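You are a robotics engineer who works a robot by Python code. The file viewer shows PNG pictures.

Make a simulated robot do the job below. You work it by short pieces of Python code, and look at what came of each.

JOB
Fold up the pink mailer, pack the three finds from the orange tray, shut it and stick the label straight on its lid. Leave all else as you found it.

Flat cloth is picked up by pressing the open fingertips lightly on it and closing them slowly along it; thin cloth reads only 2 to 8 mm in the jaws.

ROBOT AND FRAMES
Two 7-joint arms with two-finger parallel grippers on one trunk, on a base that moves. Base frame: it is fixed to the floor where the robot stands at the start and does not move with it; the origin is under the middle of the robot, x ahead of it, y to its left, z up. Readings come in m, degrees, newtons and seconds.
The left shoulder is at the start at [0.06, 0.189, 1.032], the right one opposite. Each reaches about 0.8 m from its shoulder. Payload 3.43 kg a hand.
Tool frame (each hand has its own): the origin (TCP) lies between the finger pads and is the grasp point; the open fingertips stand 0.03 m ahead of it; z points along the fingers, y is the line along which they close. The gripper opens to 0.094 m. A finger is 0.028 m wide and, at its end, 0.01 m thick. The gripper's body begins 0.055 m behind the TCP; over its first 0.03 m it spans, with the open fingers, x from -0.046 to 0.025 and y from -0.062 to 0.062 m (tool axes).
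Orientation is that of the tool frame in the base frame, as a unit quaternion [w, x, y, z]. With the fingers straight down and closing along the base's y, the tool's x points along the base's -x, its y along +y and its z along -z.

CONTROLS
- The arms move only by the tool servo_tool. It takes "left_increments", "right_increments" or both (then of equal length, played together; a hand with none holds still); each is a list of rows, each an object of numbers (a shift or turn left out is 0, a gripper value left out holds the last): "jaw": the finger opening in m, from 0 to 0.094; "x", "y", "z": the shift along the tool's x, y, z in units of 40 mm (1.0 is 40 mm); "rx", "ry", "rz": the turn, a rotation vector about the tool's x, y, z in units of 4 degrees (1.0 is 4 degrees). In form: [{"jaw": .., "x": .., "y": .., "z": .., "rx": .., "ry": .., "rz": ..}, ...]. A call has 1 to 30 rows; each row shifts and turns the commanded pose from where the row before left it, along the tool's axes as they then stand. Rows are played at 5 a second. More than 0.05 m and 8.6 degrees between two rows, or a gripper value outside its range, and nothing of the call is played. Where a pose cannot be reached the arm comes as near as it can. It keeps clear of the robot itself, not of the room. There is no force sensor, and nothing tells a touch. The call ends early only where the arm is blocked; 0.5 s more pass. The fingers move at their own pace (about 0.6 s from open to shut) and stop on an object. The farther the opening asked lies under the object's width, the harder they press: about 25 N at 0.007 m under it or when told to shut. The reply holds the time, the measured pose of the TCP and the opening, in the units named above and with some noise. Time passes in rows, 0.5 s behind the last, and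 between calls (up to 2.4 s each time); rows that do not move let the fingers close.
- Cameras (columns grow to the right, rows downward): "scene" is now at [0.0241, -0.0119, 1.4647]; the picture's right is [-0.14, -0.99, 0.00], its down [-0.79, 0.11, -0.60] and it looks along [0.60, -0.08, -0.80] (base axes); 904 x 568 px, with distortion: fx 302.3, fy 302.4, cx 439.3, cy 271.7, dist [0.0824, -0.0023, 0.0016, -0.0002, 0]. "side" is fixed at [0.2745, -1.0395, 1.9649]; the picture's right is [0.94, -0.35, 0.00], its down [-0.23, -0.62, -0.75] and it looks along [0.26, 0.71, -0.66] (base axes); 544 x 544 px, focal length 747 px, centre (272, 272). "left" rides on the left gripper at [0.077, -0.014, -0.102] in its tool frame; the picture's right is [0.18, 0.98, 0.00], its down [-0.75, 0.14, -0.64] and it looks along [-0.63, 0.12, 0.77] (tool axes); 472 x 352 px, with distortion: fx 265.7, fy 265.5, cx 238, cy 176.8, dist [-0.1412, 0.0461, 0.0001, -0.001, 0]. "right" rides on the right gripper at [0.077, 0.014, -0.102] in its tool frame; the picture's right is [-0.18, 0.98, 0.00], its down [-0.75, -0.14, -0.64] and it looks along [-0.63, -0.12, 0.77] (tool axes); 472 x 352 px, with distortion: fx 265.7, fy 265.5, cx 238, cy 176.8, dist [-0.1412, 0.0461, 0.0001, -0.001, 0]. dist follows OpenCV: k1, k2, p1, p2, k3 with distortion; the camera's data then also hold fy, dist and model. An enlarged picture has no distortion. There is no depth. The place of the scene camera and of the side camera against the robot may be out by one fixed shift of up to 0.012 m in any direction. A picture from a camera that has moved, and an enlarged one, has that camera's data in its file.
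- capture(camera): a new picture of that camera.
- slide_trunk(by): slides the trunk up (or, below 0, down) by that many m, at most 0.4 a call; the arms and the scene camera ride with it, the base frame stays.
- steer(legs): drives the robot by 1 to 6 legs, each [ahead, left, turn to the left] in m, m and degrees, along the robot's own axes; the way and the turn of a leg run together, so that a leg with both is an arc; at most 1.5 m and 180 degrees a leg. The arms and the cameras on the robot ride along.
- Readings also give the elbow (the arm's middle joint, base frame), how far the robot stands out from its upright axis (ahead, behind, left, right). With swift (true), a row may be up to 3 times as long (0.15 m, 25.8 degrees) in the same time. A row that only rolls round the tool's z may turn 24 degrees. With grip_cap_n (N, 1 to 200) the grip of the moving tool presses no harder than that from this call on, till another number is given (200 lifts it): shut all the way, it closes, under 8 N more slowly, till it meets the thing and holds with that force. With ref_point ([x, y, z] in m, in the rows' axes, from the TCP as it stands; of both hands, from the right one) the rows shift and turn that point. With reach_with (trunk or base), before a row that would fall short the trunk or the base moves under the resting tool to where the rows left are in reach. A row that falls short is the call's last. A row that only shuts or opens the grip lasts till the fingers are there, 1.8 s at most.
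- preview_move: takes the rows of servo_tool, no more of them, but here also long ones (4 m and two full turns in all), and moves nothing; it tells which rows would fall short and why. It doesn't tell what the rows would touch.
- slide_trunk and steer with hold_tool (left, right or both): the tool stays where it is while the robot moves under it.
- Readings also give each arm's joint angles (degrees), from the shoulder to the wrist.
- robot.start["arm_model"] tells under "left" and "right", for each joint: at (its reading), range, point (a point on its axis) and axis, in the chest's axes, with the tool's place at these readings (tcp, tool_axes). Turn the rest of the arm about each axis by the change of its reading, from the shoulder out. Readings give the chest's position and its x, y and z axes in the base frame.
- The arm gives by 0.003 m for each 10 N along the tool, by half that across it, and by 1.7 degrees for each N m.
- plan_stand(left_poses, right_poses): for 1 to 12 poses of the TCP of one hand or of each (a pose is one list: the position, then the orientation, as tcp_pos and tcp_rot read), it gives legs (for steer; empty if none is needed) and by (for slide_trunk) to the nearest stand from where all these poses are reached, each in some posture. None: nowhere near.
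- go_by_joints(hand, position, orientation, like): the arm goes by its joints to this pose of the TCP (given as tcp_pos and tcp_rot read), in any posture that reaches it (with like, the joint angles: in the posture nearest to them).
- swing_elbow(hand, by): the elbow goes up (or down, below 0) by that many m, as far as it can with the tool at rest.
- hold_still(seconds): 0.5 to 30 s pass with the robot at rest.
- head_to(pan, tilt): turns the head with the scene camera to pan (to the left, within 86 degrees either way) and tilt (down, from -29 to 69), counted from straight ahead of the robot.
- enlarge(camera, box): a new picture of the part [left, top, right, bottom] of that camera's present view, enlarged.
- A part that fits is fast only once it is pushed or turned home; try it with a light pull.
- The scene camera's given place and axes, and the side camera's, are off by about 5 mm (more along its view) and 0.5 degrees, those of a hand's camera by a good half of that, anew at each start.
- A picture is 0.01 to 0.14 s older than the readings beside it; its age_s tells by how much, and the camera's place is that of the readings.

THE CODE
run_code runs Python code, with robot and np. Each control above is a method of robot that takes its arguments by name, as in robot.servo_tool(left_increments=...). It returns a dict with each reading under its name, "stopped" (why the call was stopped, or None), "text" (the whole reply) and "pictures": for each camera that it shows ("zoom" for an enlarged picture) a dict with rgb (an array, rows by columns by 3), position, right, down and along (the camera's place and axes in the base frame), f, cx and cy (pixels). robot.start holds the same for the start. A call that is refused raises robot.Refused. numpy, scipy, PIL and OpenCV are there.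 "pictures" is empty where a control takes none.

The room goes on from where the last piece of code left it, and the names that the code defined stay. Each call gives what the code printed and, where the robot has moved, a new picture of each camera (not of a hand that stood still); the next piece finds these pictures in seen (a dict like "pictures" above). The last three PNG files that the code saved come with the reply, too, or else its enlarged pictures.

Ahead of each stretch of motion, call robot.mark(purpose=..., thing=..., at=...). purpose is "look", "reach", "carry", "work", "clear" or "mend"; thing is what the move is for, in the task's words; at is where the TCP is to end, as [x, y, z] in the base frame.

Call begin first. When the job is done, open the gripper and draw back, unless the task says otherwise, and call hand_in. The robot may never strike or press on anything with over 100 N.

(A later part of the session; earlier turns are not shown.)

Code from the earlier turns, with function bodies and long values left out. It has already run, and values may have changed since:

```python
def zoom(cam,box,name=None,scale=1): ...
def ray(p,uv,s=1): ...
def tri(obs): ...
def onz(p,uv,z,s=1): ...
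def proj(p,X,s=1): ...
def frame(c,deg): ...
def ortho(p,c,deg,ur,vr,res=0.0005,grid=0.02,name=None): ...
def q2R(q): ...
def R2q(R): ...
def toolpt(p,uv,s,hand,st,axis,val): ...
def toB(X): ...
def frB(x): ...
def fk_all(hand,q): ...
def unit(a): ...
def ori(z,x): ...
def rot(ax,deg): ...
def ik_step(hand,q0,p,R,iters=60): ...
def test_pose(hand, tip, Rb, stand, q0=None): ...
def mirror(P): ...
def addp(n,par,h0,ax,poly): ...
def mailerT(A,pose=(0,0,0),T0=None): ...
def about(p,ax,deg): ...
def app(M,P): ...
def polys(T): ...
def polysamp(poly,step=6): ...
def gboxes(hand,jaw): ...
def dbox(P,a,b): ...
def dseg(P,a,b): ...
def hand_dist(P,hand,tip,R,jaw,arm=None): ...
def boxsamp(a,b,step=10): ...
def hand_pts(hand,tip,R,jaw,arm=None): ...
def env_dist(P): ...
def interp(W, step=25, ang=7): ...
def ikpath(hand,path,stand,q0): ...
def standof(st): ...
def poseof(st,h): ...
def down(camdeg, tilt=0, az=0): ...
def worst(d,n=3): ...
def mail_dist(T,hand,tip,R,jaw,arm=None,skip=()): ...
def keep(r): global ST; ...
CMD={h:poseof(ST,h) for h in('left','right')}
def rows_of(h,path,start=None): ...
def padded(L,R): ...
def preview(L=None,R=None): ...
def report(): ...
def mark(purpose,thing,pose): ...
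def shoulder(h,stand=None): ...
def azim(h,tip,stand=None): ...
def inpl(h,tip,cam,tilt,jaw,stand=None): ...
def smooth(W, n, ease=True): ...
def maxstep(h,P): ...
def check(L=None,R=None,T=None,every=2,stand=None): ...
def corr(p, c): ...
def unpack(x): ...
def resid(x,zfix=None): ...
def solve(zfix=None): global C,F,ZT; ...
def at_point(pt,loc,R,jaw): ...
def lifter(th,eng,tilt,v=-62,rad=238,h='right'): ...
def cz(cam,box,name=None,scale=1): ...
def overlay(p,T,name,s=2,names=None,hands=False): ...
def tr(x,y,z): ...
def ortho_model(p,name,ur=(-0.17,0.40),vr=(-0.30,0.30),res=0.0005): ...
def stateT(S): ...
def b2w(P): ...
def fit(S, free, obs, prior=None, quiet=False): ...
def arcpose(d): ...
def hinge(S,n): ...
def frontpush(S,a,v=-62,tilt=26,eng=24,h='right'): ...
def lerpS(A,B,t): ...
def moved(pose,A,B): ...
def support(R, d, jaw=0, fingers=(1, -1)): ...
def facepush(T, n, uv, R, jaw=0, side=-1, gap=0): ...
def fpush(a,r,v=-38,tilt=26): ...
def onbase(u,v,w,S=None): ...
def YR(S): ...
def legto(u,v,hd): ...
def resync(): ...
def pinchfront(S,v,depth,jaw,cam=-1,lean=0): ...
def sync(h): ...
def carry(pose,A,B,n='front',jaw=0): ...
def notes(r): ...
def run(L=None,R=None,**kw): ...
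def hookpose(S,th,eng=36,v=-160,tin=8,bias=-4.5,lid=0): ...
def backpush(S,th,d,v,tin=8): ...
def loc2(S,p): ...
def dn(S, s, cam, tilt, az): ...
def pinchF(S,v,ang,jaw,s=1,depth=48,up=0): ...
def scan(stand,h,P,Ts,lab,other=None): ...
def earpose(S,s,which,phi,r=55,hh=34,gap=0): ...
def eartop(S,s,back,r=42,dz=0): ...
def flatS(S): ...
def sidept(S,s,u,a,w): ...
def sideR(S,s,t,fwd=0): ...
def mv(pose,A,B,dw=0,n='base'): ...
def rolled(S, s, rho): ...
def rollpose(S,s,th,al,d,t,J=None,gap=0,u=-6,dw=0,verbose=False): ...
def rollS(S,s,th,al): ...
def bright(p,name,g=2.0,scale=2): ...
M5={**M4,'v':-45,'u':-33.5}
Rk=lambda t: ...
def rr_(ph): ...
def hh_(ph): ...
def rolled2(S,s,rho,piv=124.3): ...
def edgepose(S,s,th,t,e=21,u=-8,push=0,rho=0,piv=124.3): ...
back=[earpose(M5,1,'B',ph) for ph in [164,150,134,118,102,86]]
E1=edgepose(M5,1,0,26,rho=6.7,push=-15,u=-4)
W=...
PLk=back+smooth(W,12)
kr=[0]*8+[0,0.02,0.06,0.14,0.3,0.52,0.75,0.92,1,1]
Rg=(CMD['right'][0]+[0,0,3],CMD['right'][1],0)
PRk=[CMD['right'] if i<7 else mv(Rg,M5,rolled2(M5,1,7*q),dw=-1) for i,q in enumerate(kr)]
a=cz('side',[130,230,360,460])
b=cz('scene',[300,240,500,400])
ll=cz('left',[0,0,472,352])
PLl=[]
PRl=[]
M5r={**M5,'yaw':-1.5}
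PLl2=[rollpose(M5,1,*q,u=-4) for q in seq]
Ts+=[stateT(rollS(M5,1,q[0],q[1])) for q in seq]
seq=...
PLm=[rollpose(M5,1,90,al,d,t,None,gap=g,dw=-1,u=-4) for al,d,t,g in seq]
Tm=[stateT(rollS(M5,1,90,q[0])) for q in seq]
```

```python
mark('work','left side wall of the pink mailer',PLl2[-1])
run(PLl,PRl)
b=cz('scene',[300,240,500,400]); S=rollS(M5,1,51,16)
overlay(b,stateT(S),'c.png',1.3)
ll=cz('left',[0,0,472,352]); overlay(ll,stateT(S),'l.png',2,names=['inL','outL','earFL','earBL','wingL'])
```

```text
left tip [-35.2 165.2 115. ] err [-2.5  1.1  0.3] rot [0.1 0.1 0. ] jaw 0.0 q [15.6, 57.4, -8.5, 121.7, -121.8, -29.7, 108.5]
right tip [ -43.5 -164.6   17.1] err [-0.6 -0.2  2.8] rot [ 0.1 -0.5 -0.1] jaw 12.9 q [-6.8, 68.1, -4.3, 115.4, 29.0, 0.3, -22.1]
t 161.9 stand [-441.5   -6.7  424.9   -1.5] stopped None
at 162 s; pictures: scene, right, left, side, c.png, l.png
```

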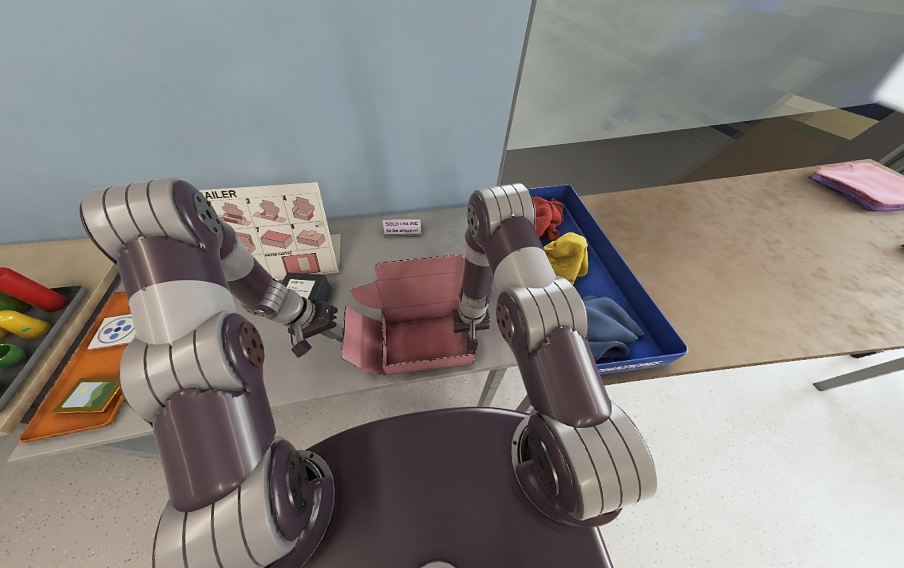

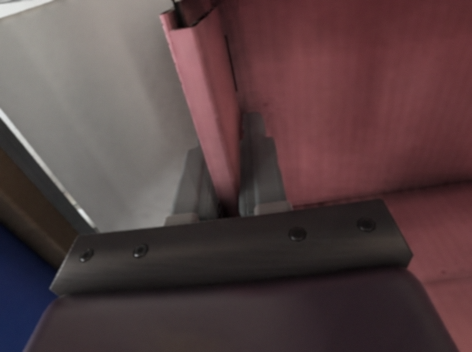

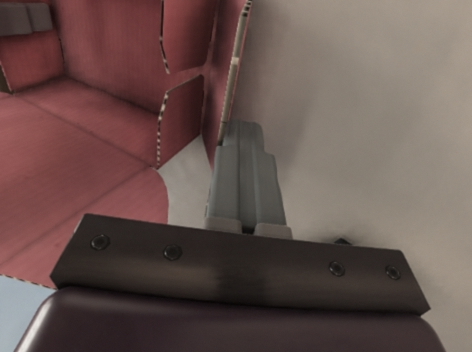

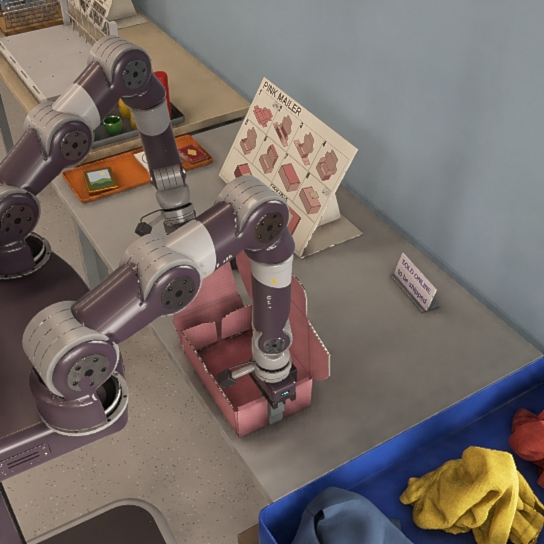

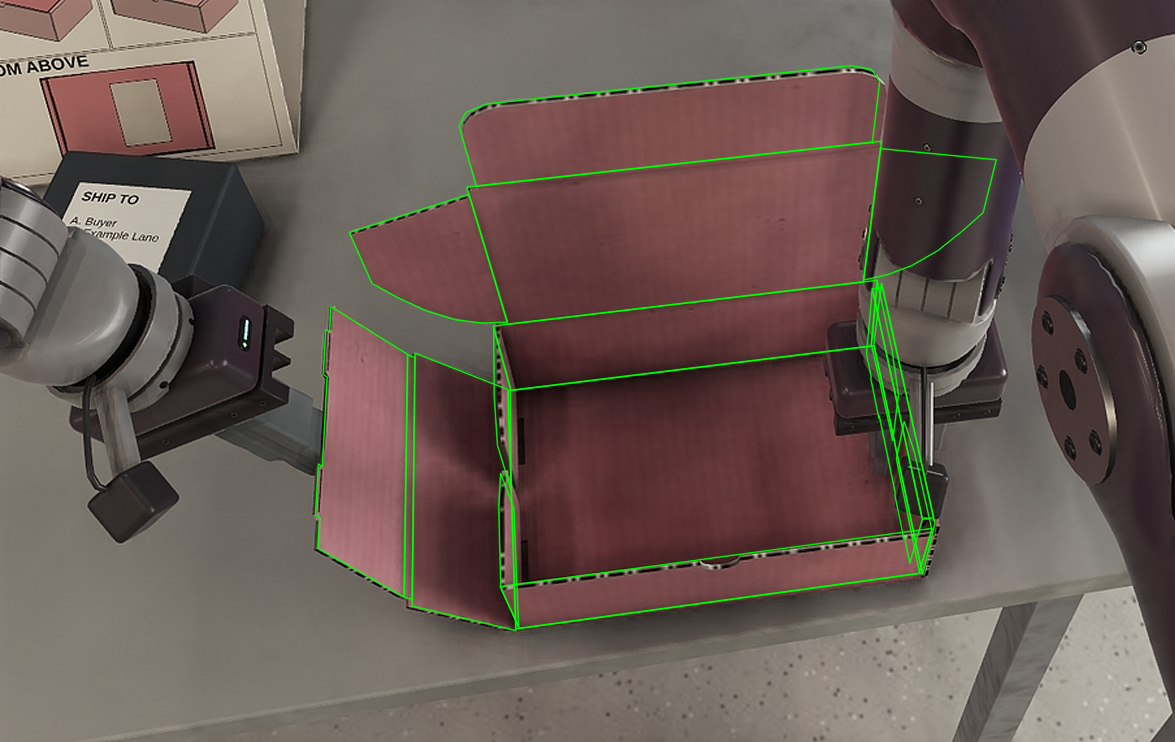

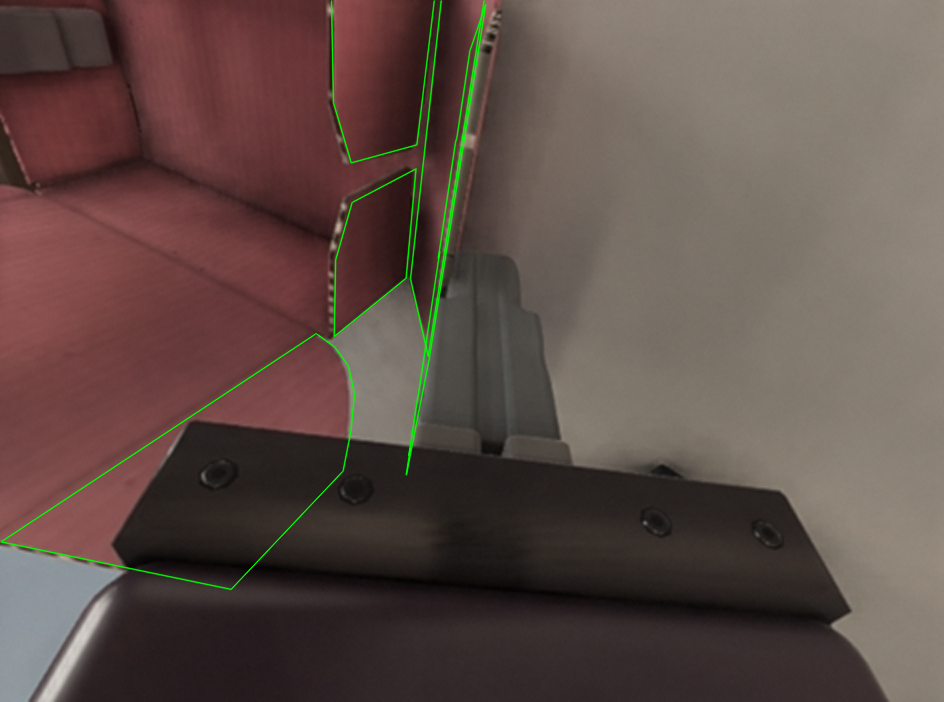

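```python
run(PLl2,None)
def rollpose_f(S,s,th,al,d,t,gap,fwd,u=-4):
    p=rollpose(S,s,th,al,d,t,None,gap=gap,dw=-1,u=u)
    return (p[0]+[0,0,11*np.sin(np.radians(fwd))],sideR(S,s,t,fwd),p[2])
fw=[1,2,3,4,5,6,6.5,7,7,7,7,7]
PLm=[rollpose_f(M5,1,90,al,d,t,g,f,u=-3) for (al,d,t,g),f in zip(seq,fw)]
check(PLm,None,Tm,1)
print(robot.preview_move(left_increments=rows_of('left',PLm))['text'])
S=rollS(M5,1,90,56)
b=cz('scene',[300,240,500,400]); overlay(b,stateT(S),'c.png',1.3)
ll=cz('left',[0,0,472,352]); overlay(ll,stateT(S),'l.png',2,names=['inL','outL','spL'])
```

```text
left tip [-37.5  67.8  93.9] err [-2.5 -0.8  0.5] rot [-0.  -0.1  0.3] jaw 63.4 q [2.3, 59.9, -4.4, 120.3, -98.8, -30.3, 98.0]
right tip [ -43.9 -164.2   15.9] err [-1.1  0.1  1.6] rot [ 0.2 -0.3  0.1] jaw 12.9 q [-6.7, 67.8, -3.6, 115.0, 29.2, 0.4, -22.4]
t 163.9 stand [-441.7   -7.1  424.8   -1.5] stopped None
left maxstep (np.float64(10.3), np.float64(4.1))
 0 | L [  0  60  -3 119 -95 -28  96] e0 table:70 inL/f-:0 outL/f+:7 | R spR/F+:-4 inR/F+:-4 | hh f-:135
 1 | L [ -3  59  -1 119 -90 -25  93] e0 table:63 inL/f-:-0 outL/f+:4 | R spR/F+:-4 inR/F+:-4 | hh f-:129
 2 | L [ -6  59   1 118 -83 -21  89] e0 table:56 inL/f-:0 outL/f+:3 | R spR/F+:-4 inR/F+:-4 | hh f-:125
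 3 | L [ -9  58   3 117 -74 -17  83] e0 table:49 inL/f-:-1 outL/f+:3 | R spR/F+:-4 inR/F+:-4 | hh F-:125
 4 | L [-11  57   7 114 -63 -13  75] e0 table:43 inL/f-:0 outL/f+:3 | R spR/F+:-4 inR/F+:-4 | hh F-:124
 5 | L [-13  55  13 111 -51 -11  65] e0 table:37 inL/f-:-0 outL/f+:4 | R spR/F+:-4 inR/F+:-4 | hh body:124
 6 | L [-15  52  20 106 -42  -8  57] e0 table:32 inL/f-:-1 outL/f+:3 | R spR/F+:-4 inR/F+:-4 | hh body:121
 7 | L [-16  49  28 101 -33  -6  49] e0 table:28 inL/f-:-0 outL/f+:3 | R spR/F+:-4 inR/F+:-4 | hh body:120
 8 | L [-17  46  34  96 -27  -4  44] e0 table:24 inL/f-:0 outL/f+:4 | R spR/F+:-4 inR/F+:-4 | hh body:120
 9 | L [-17  42  44  88 -21  -1  39] e0 table:21 inL/f-:-0 outL/f+:4 | R spR/F+:-4 inR/F+:-4 | hh body:120
10 | L [-18  37  54  79 -20   3  38] e0 table:18 inL/f-:-1 outL/f+:4 | R spR/F+:-4 inR/F+:-4 | hh body:120
11 | L [-18  35  61  73 -23   6  41] e0 table:15 inL/f-:0 spL/F+:4 | R spR/F+:-4 inR/F+:-4 | hh body:121
every row is in reach
at 164 s; pictures: scene, left, side, c.png, l.png
```

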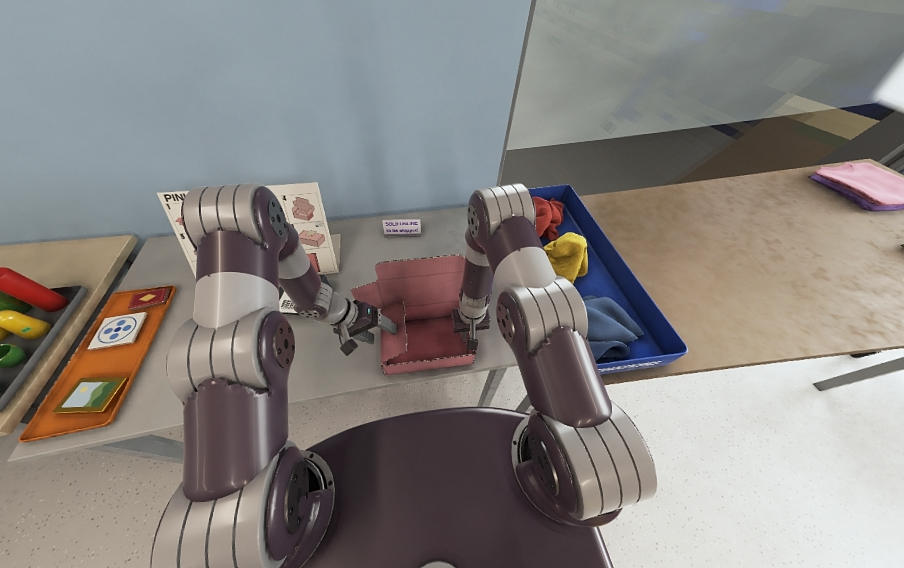

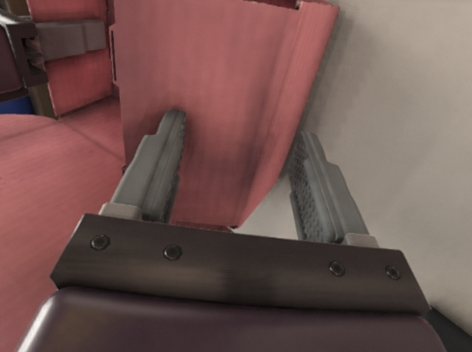

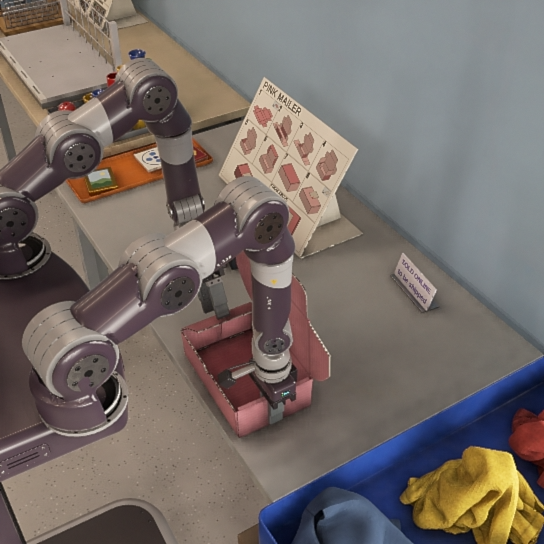

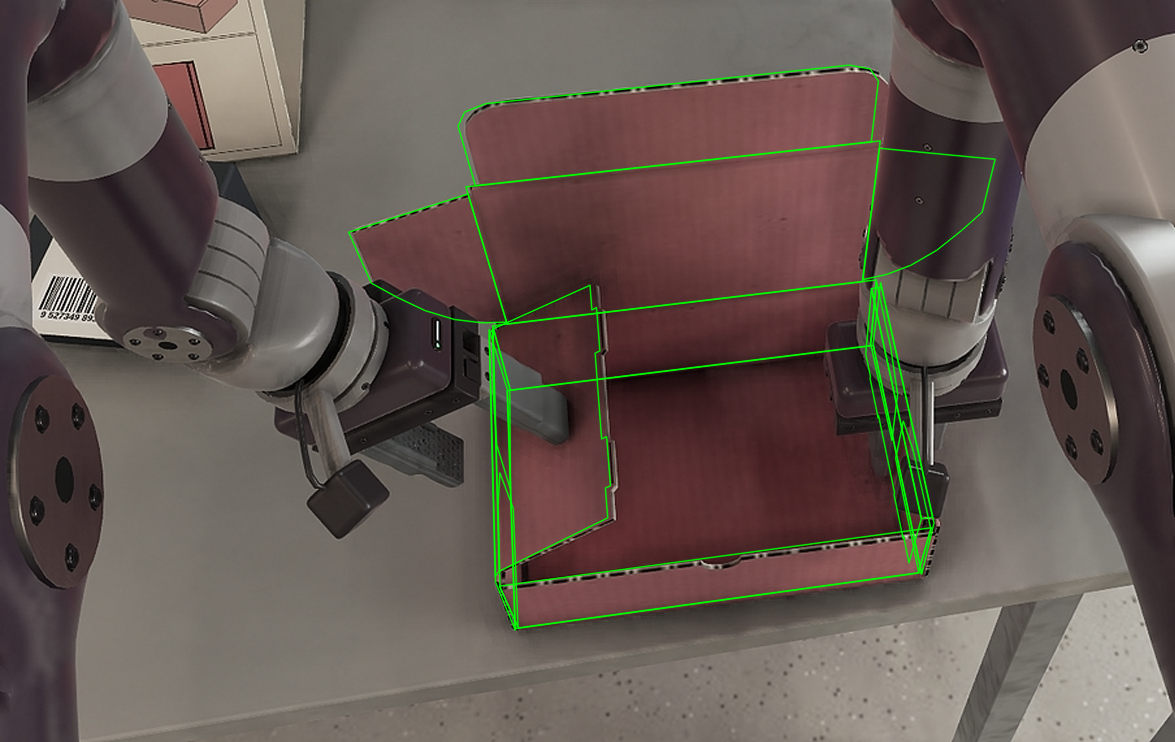

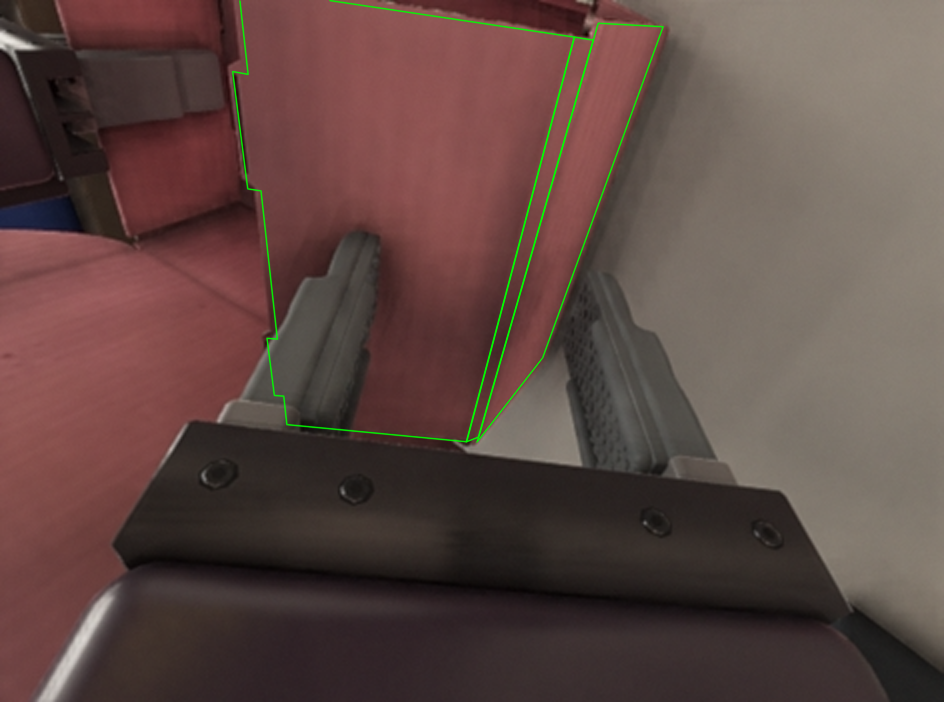

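```python
M5['v']=-45.5
PLm=[rollpose_f(M5,1,90,al,d,t,g,f,u=-3) for (al,d,t,g),f in zip(seq,fw)]
Lv=sideR(M5,1,0,7)
PLn=[(sidept(M5,1,-3,a_,w_),Lv,J) for a_,w_,J in [(9.3,15.5,27),(6.3,15,21),(3.8,14.5,15),(3,14.5,8),(3,14.5,0),(3,14,0),(3,12,0),(3,10,0),(3,9.5,0)]]
mark('work','left inner wall of the pink mailer',PLn[-1])
run(PLm+PLn,None)
ll=cz('left',[100,0,372,240]); bright(ll,'l.png',1.8,2)
a=cz('side',[150,270,340,460],'s.png',2)
b=cz('scene',[350,290,500,400],'c.png',1.3)
```

```text
left tip [-33.   73.2  20. ] err [ 0.8 -1.3 10.5] rot [-0.4 -0.3 -0.3] jaw 15.6 q [-16.9, 52.5, 27.1, 98.4, 18.2, -5.6, -1.5]
right tip [ -45.6 -165.3   16.9] err [-2.8 -0.9  2.6] rot [ 0.2 -0.1 -0.4] jaw 12.9 q [-6.8, 70.2, -6.0, 115.3, 28.4, 0.2, -21.2]
t 168.3 stand [-443.3   -7.9  432.5   -1.5] stopped None
at 168 s; pictures: scene, left, side, l.png, s.png, c.png
```

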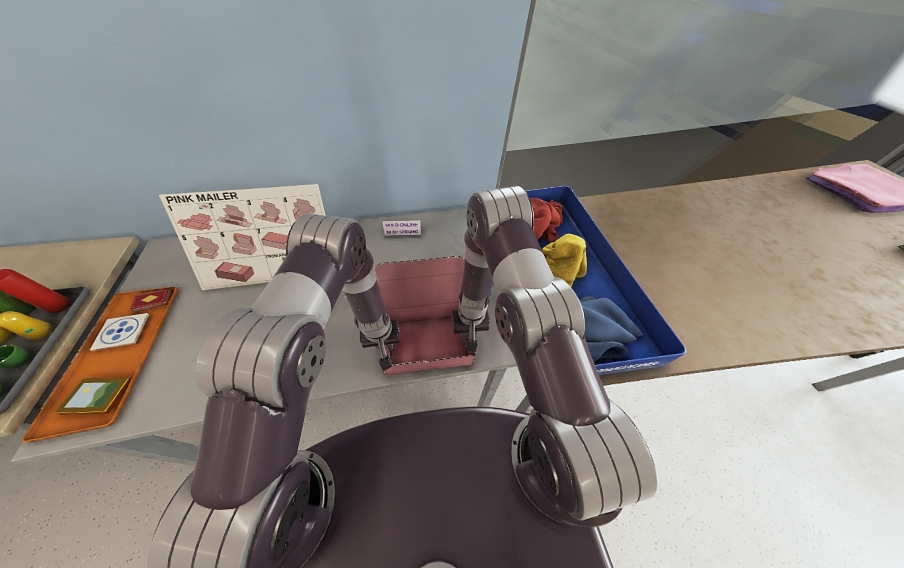

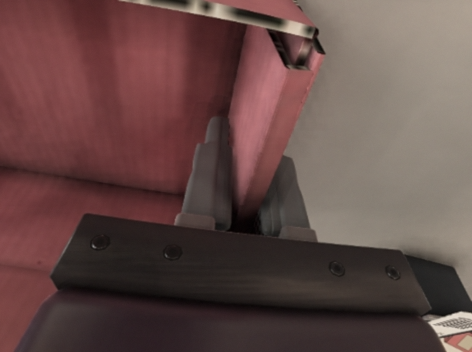

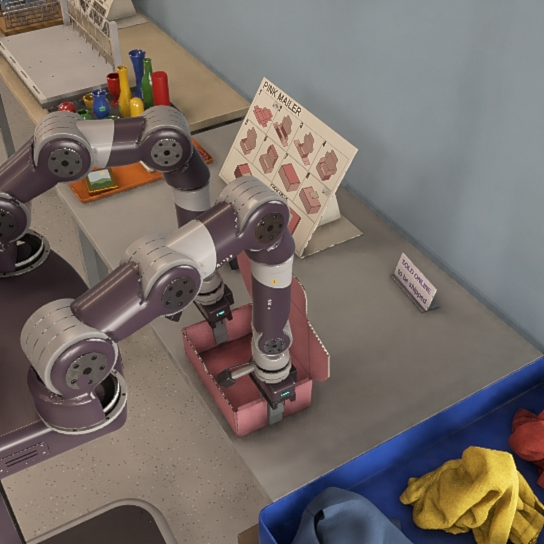

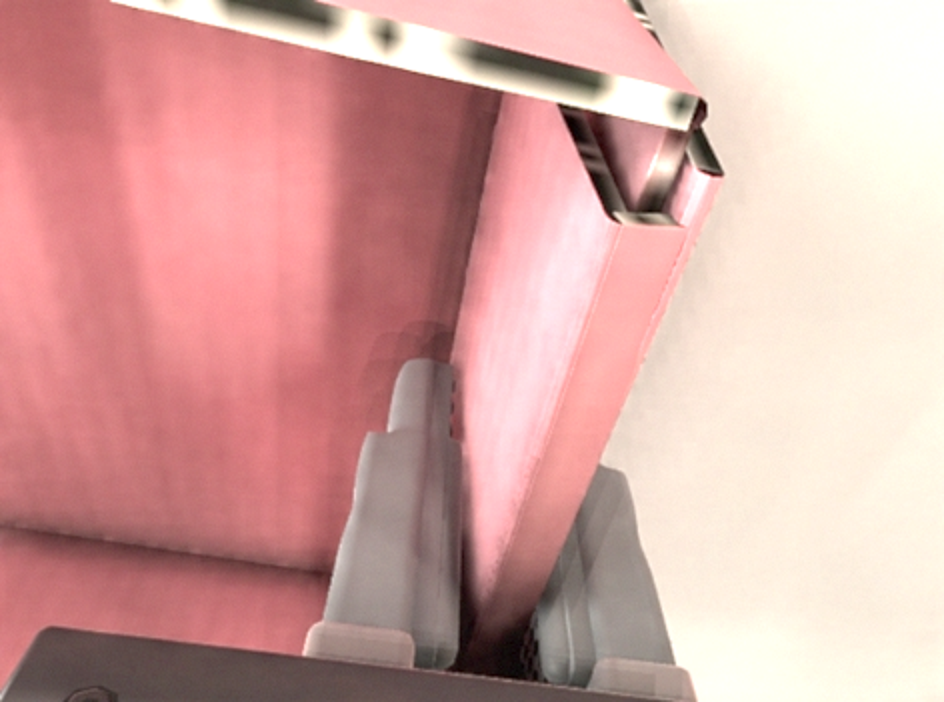

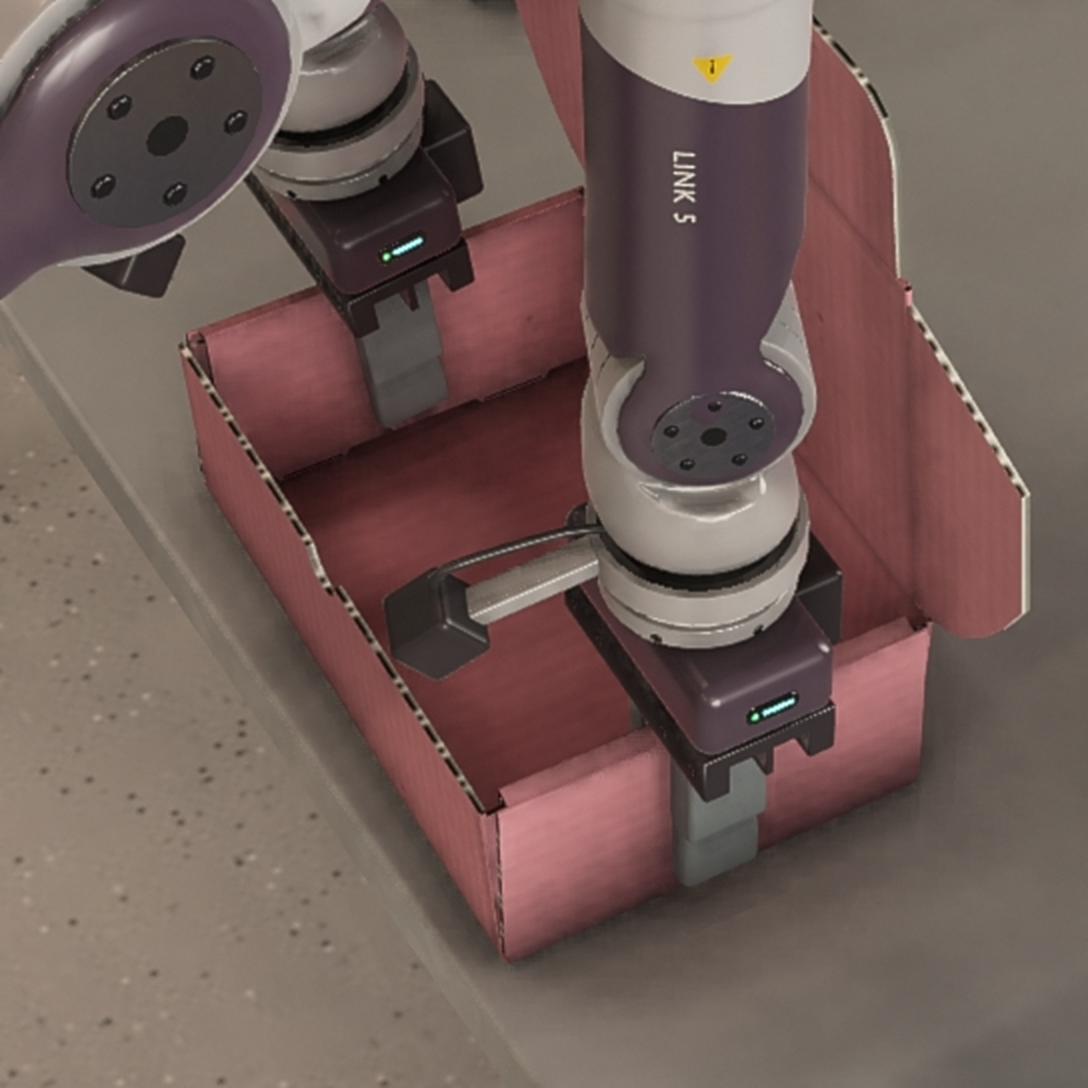

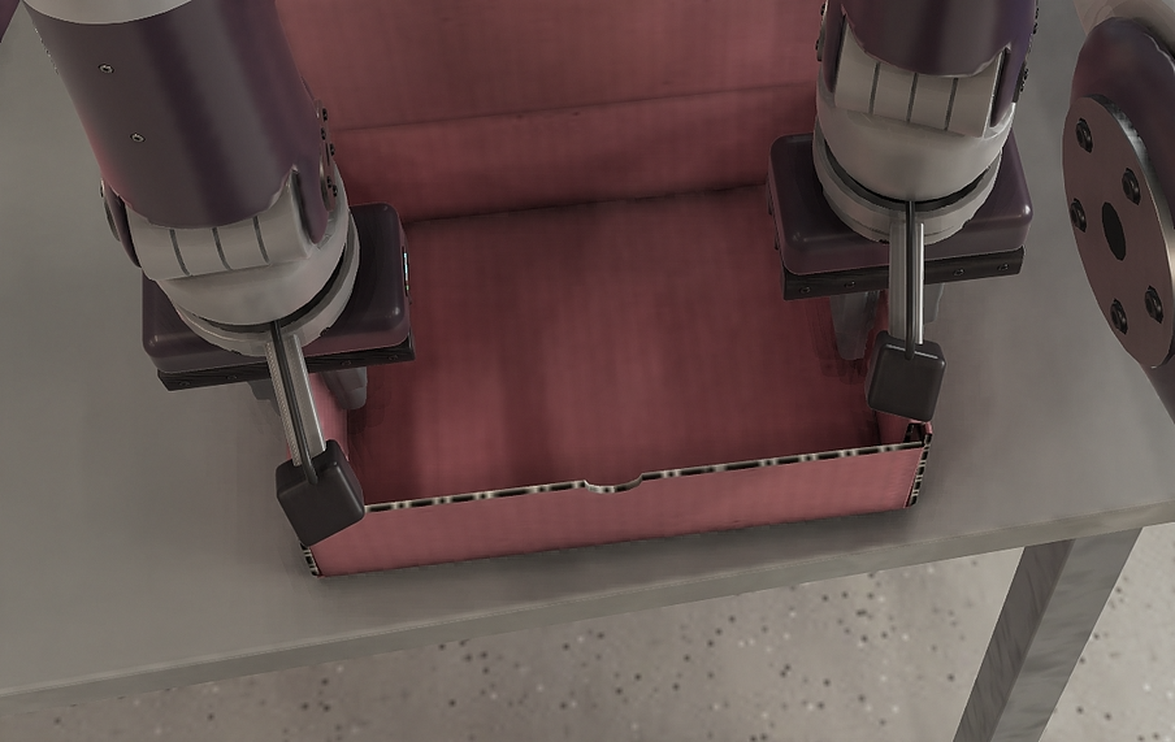

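```python
a=cz('side',[180,310,270,400]); bright(a,'s.png',1.5,2)
ll=cz('left',[190,0,330,140]); bright(ll,'l.png',1.7,2)
print(ST['left_opening'])
```

```text
0.0156
at 168 s; pictures: s.png, l.png
```

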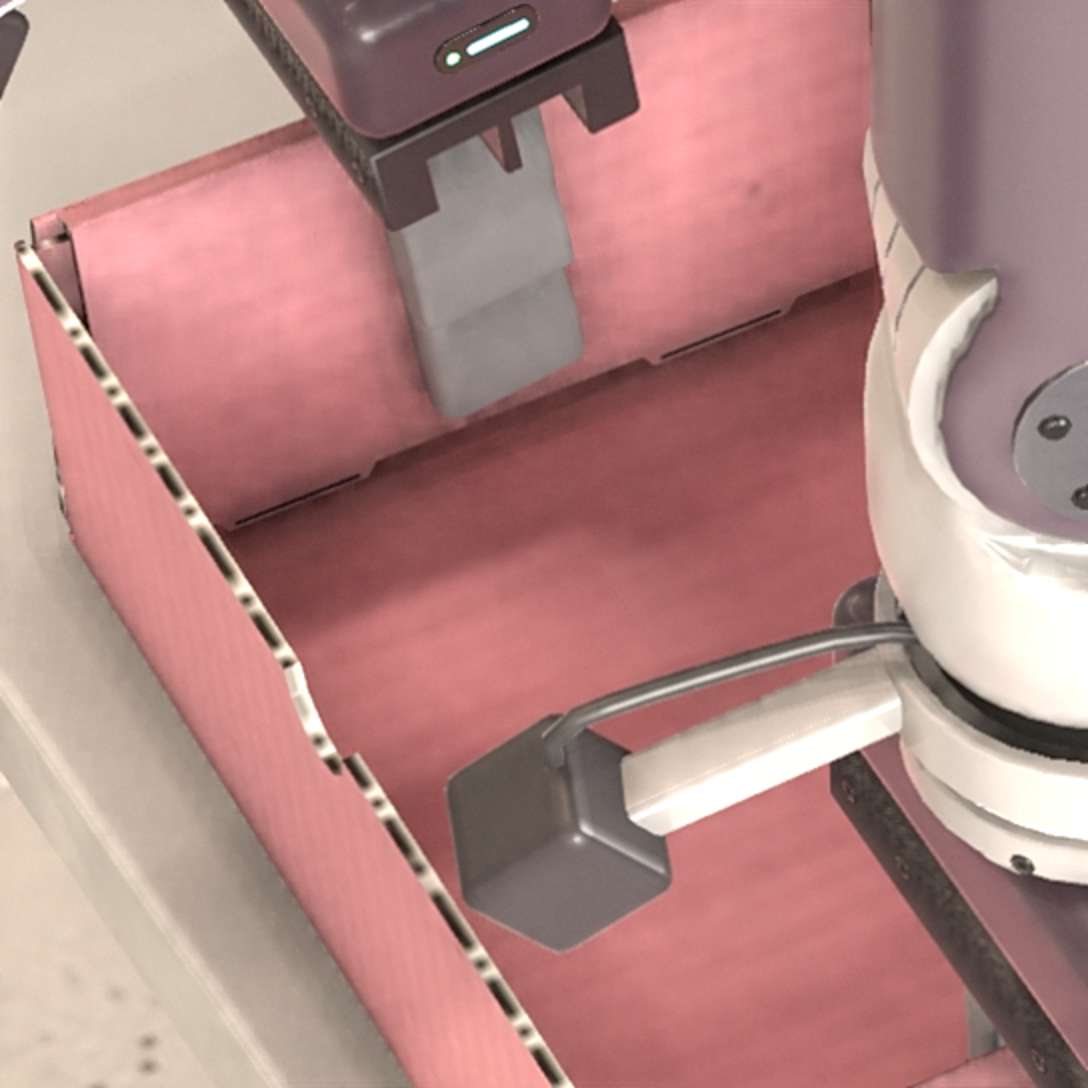

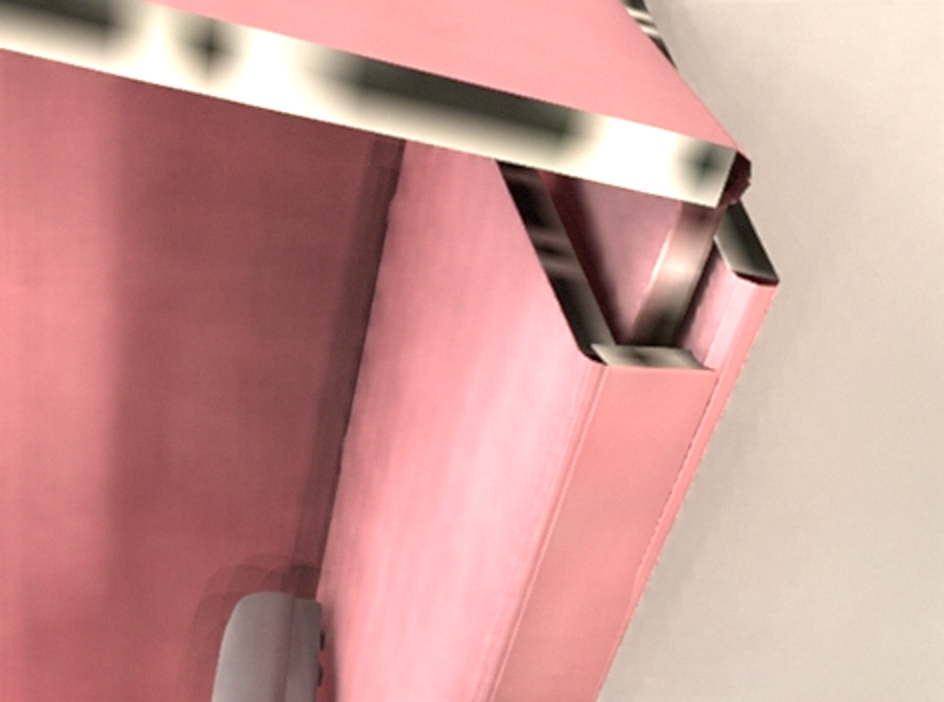

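```python
run([(sidept(M5,1,-3,3.3,w_),Lv,0) for w_ in [15,20.5,21,21]],None)
print('opening',ST['left_opening'])
if ST['left_opening']<0.0142:
    run([(sidept(M5,1,-3,3.3,w_),Lv,0) for w_ in [17,13,11.5]],None)
a=cz('side',[180,310,270,400]); bright(a,'s.png',1.5,2)
```

```text
left tip [-34.7  73.6  21.7] err [-1.  -0.6  0.7] rot [-0.  -0.1  0.3] jaw 13.9 q [-17.1, 52.4, 25.9, 100.1, 20.4, -5.9, -3.0]
right tip [ -43.5 -165.2   16.7] err [-0.7 -0.8  2.4] rot [ 0.1 -0.2  0.3] jaw 12.9 q [-6.7, 69.6, -5.2, 114.9, 28.4, 0.4, -21.9]
t 169.2 stand [-441.3   -7.5  429.7   -1.5] stopped None
opening 0.0139
left tip [-34.9  74.1  18.2] err [-1.1 -0.2  6.7] rot [-0.1 -0.1 -0.1] jaw 13.8 q [-17.0, 52.8, 26.5, 99.1, 19.4, -5.6, -2.4]
right tip [ -44.1 -164.8   16.5] err [-1.3 -0.4  2.2] rot [ 0.1 -0.2 -0.1] jaw 12.9 q [-6.7, 70.2, -5.9, 115.3, 28.3, 0.2, -21.4]
t 170.0 stand [-442.4   -6.   430.6   -1.5] stopped None
at 170 s; pictures: scene, side, s.png
```

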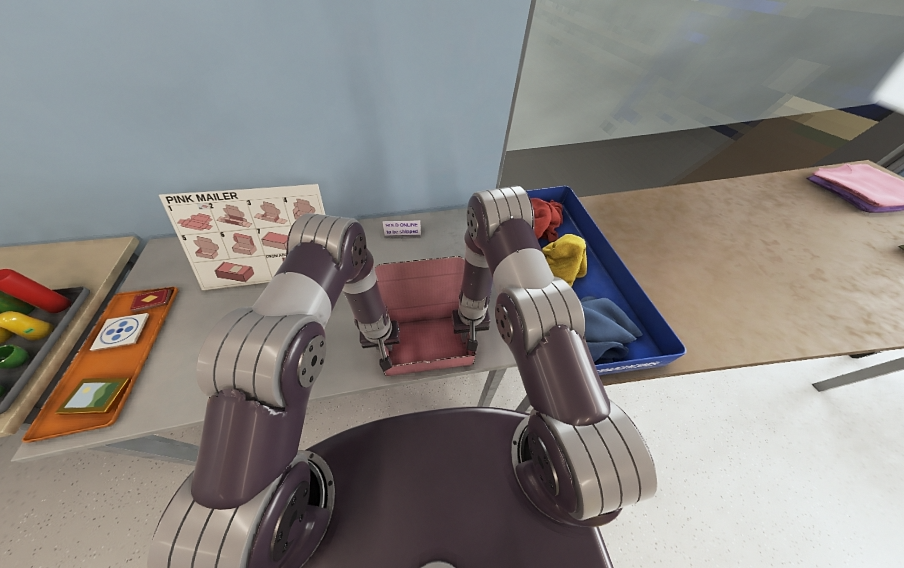

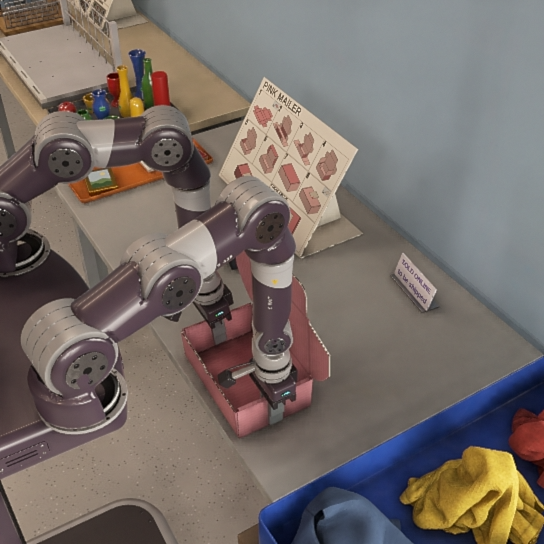

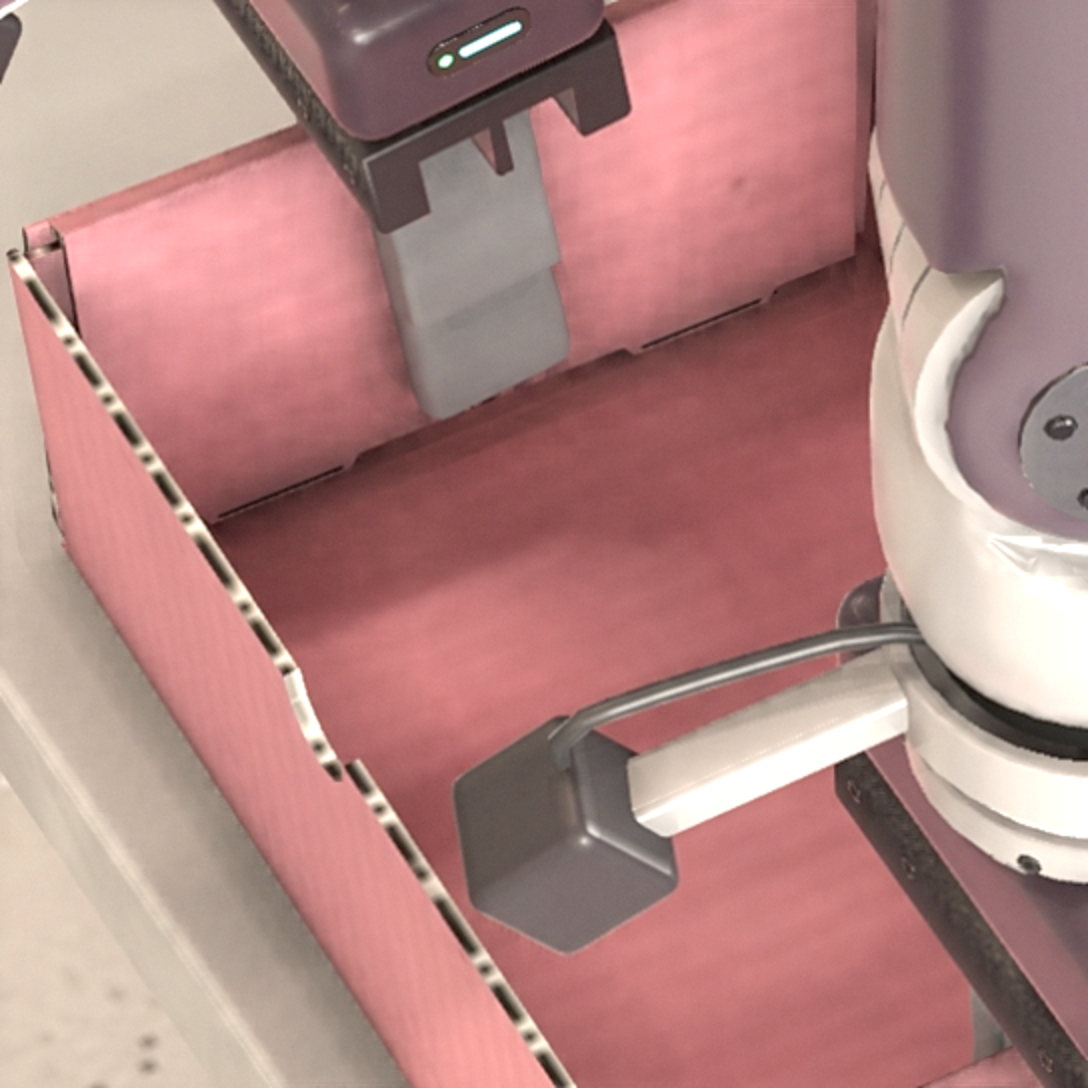

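```python
ll=cz('left',[190,0,330,140]); bright(ll,'l.png',1.7,2)
rr=cz('right',[150,0,290,140]); bright(rr,'r.png',2.2,2)
b=cz('scene',[370,335,420,385]); bright(b,'c.png',1.7,1.2)
```

```text
at 170 s; pictures: l.png, r.png, c.png
```

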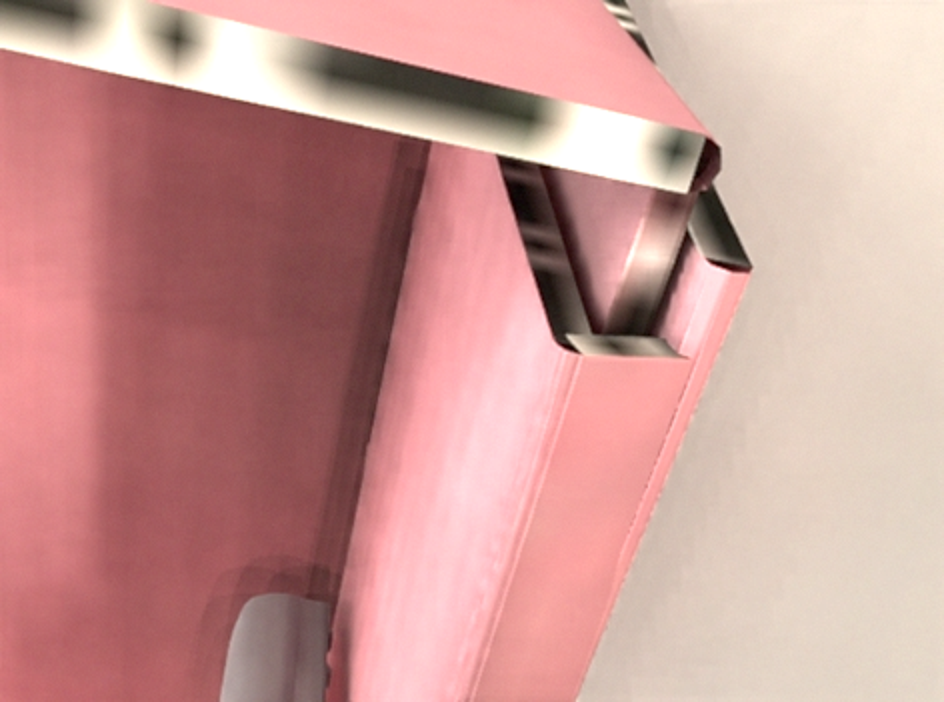

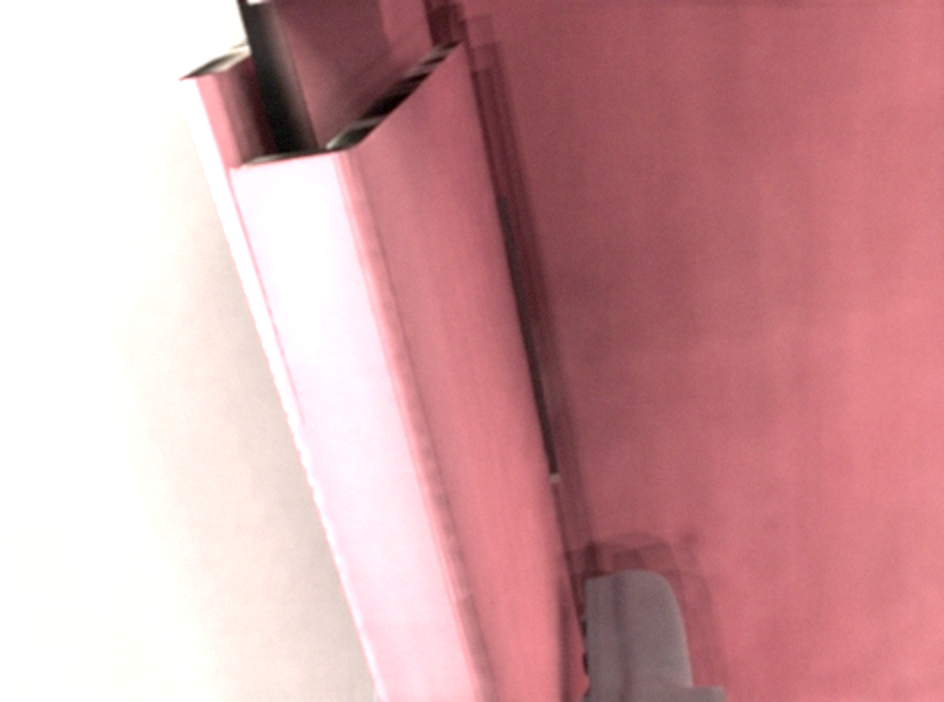

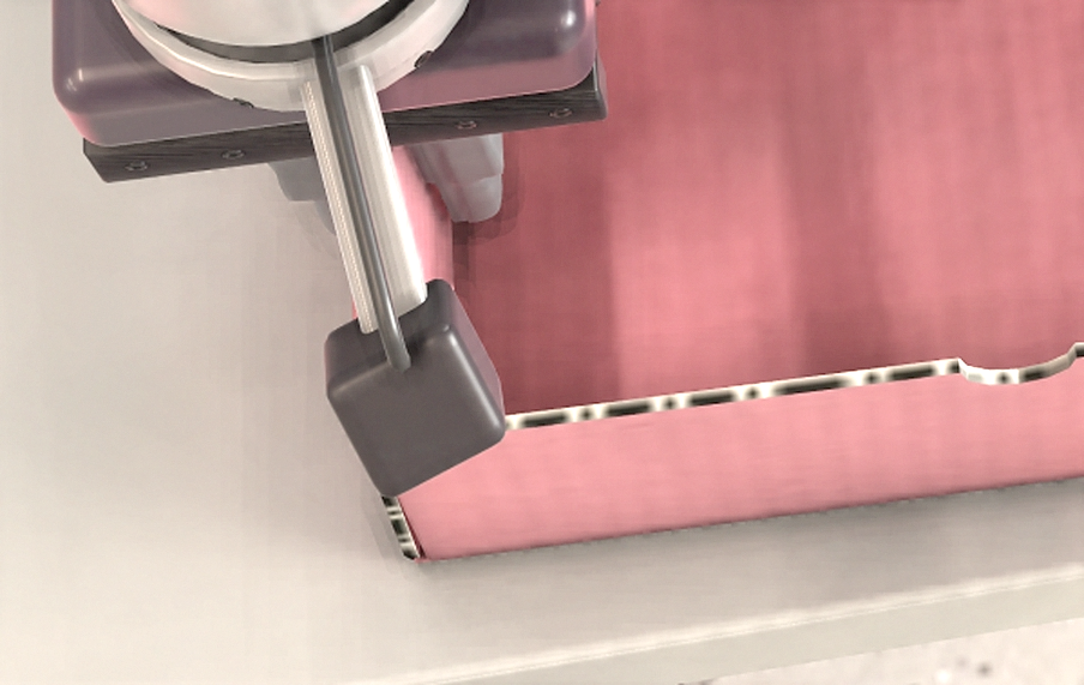

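```python
PLo=[(sidept(M5,1,-3,a_,w_),sideR(M5,1,t_,7),J) for a_,w_,t_,J in [(3.3,17.5,0,22),(1.8,15,-2,26),(0,12,-4.5,28),(-1.8,10.5,-6.5,29),(-3,10,-8,29),(-3.3,10,-8,20),(-3.3,10,-8,0),(-3.3,10,-8,0)]]
check(PLo,None,stateT(rollS(M5,1,90,180)),2)
r=robot.preview_move(left_increments=rows_of('left',PLo)); print(r['text'])
assert 'every row' in r['text']
run(PLo,None)
a=cz('side',[180,310,270,400]); bright(a,'s.png',1.5,2)
ll=cz('left',[190,0,330,140]); bright(ll,'l.png',1.7,2)
```

```text
left maxstep (np.float64(6.0), np.float64(2.5))
 0 | L [-17  54  25 100  22  -6  -5] e0 table:16 spL/F+:8 outL/F+:8 | R outR/F-:-4 spR/F-:-4 | hh body:129
 2 | L [-20  66   5 110  49  -9 -29] e0 table:8 base/f-:7 inL/f-:8 | R outR/F-:-4 spR/F-:-4 | hh elb:120
 4 | L [-21  71  -3 113  68 -11 -46] e0 table:5 base/f-:4 inL/f-:5 | R outR/F-:-4 spR/F-:-4 | hh elb:109
 6 | L [-21  70  -1 112  68 -11 -46] e0 table:7 outL/F+:-7 spL/F+:-7 | R outR/F-:-4 spR/F-:-4 | hh elb:109
 7 | L [-21  69  -1 112  69 -11 -47] e0 table:7 outL/F+:-7 spL/F+:-7 | R outR/F-:-4 spR/F-:-4 | hh elb:109
every row is in reach
left tip [-32.4  78.4  13.2] err [ 1.3 -2.4  3.2] rot [-1.7 -0.  -0.8] jaw 17.3 q [-20.3, 67.5, 1.1, 111.7, 59.2, -9.7, -38.8]
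right tip [ -44.5 -165.2   16.6] err [-1.7 -0.8  2.3] rot [-0.  -0.2 -0.5] jaw 12.9 q [-6.7, 69.5, -4.8, 114.9, 28.8, 0.1, -21.6]
t 172.6 stand [-442.1   -5.7  430.2   -1.5] stopped None
at 173 s; pictures: scene, left, side, s.png, l.png
```

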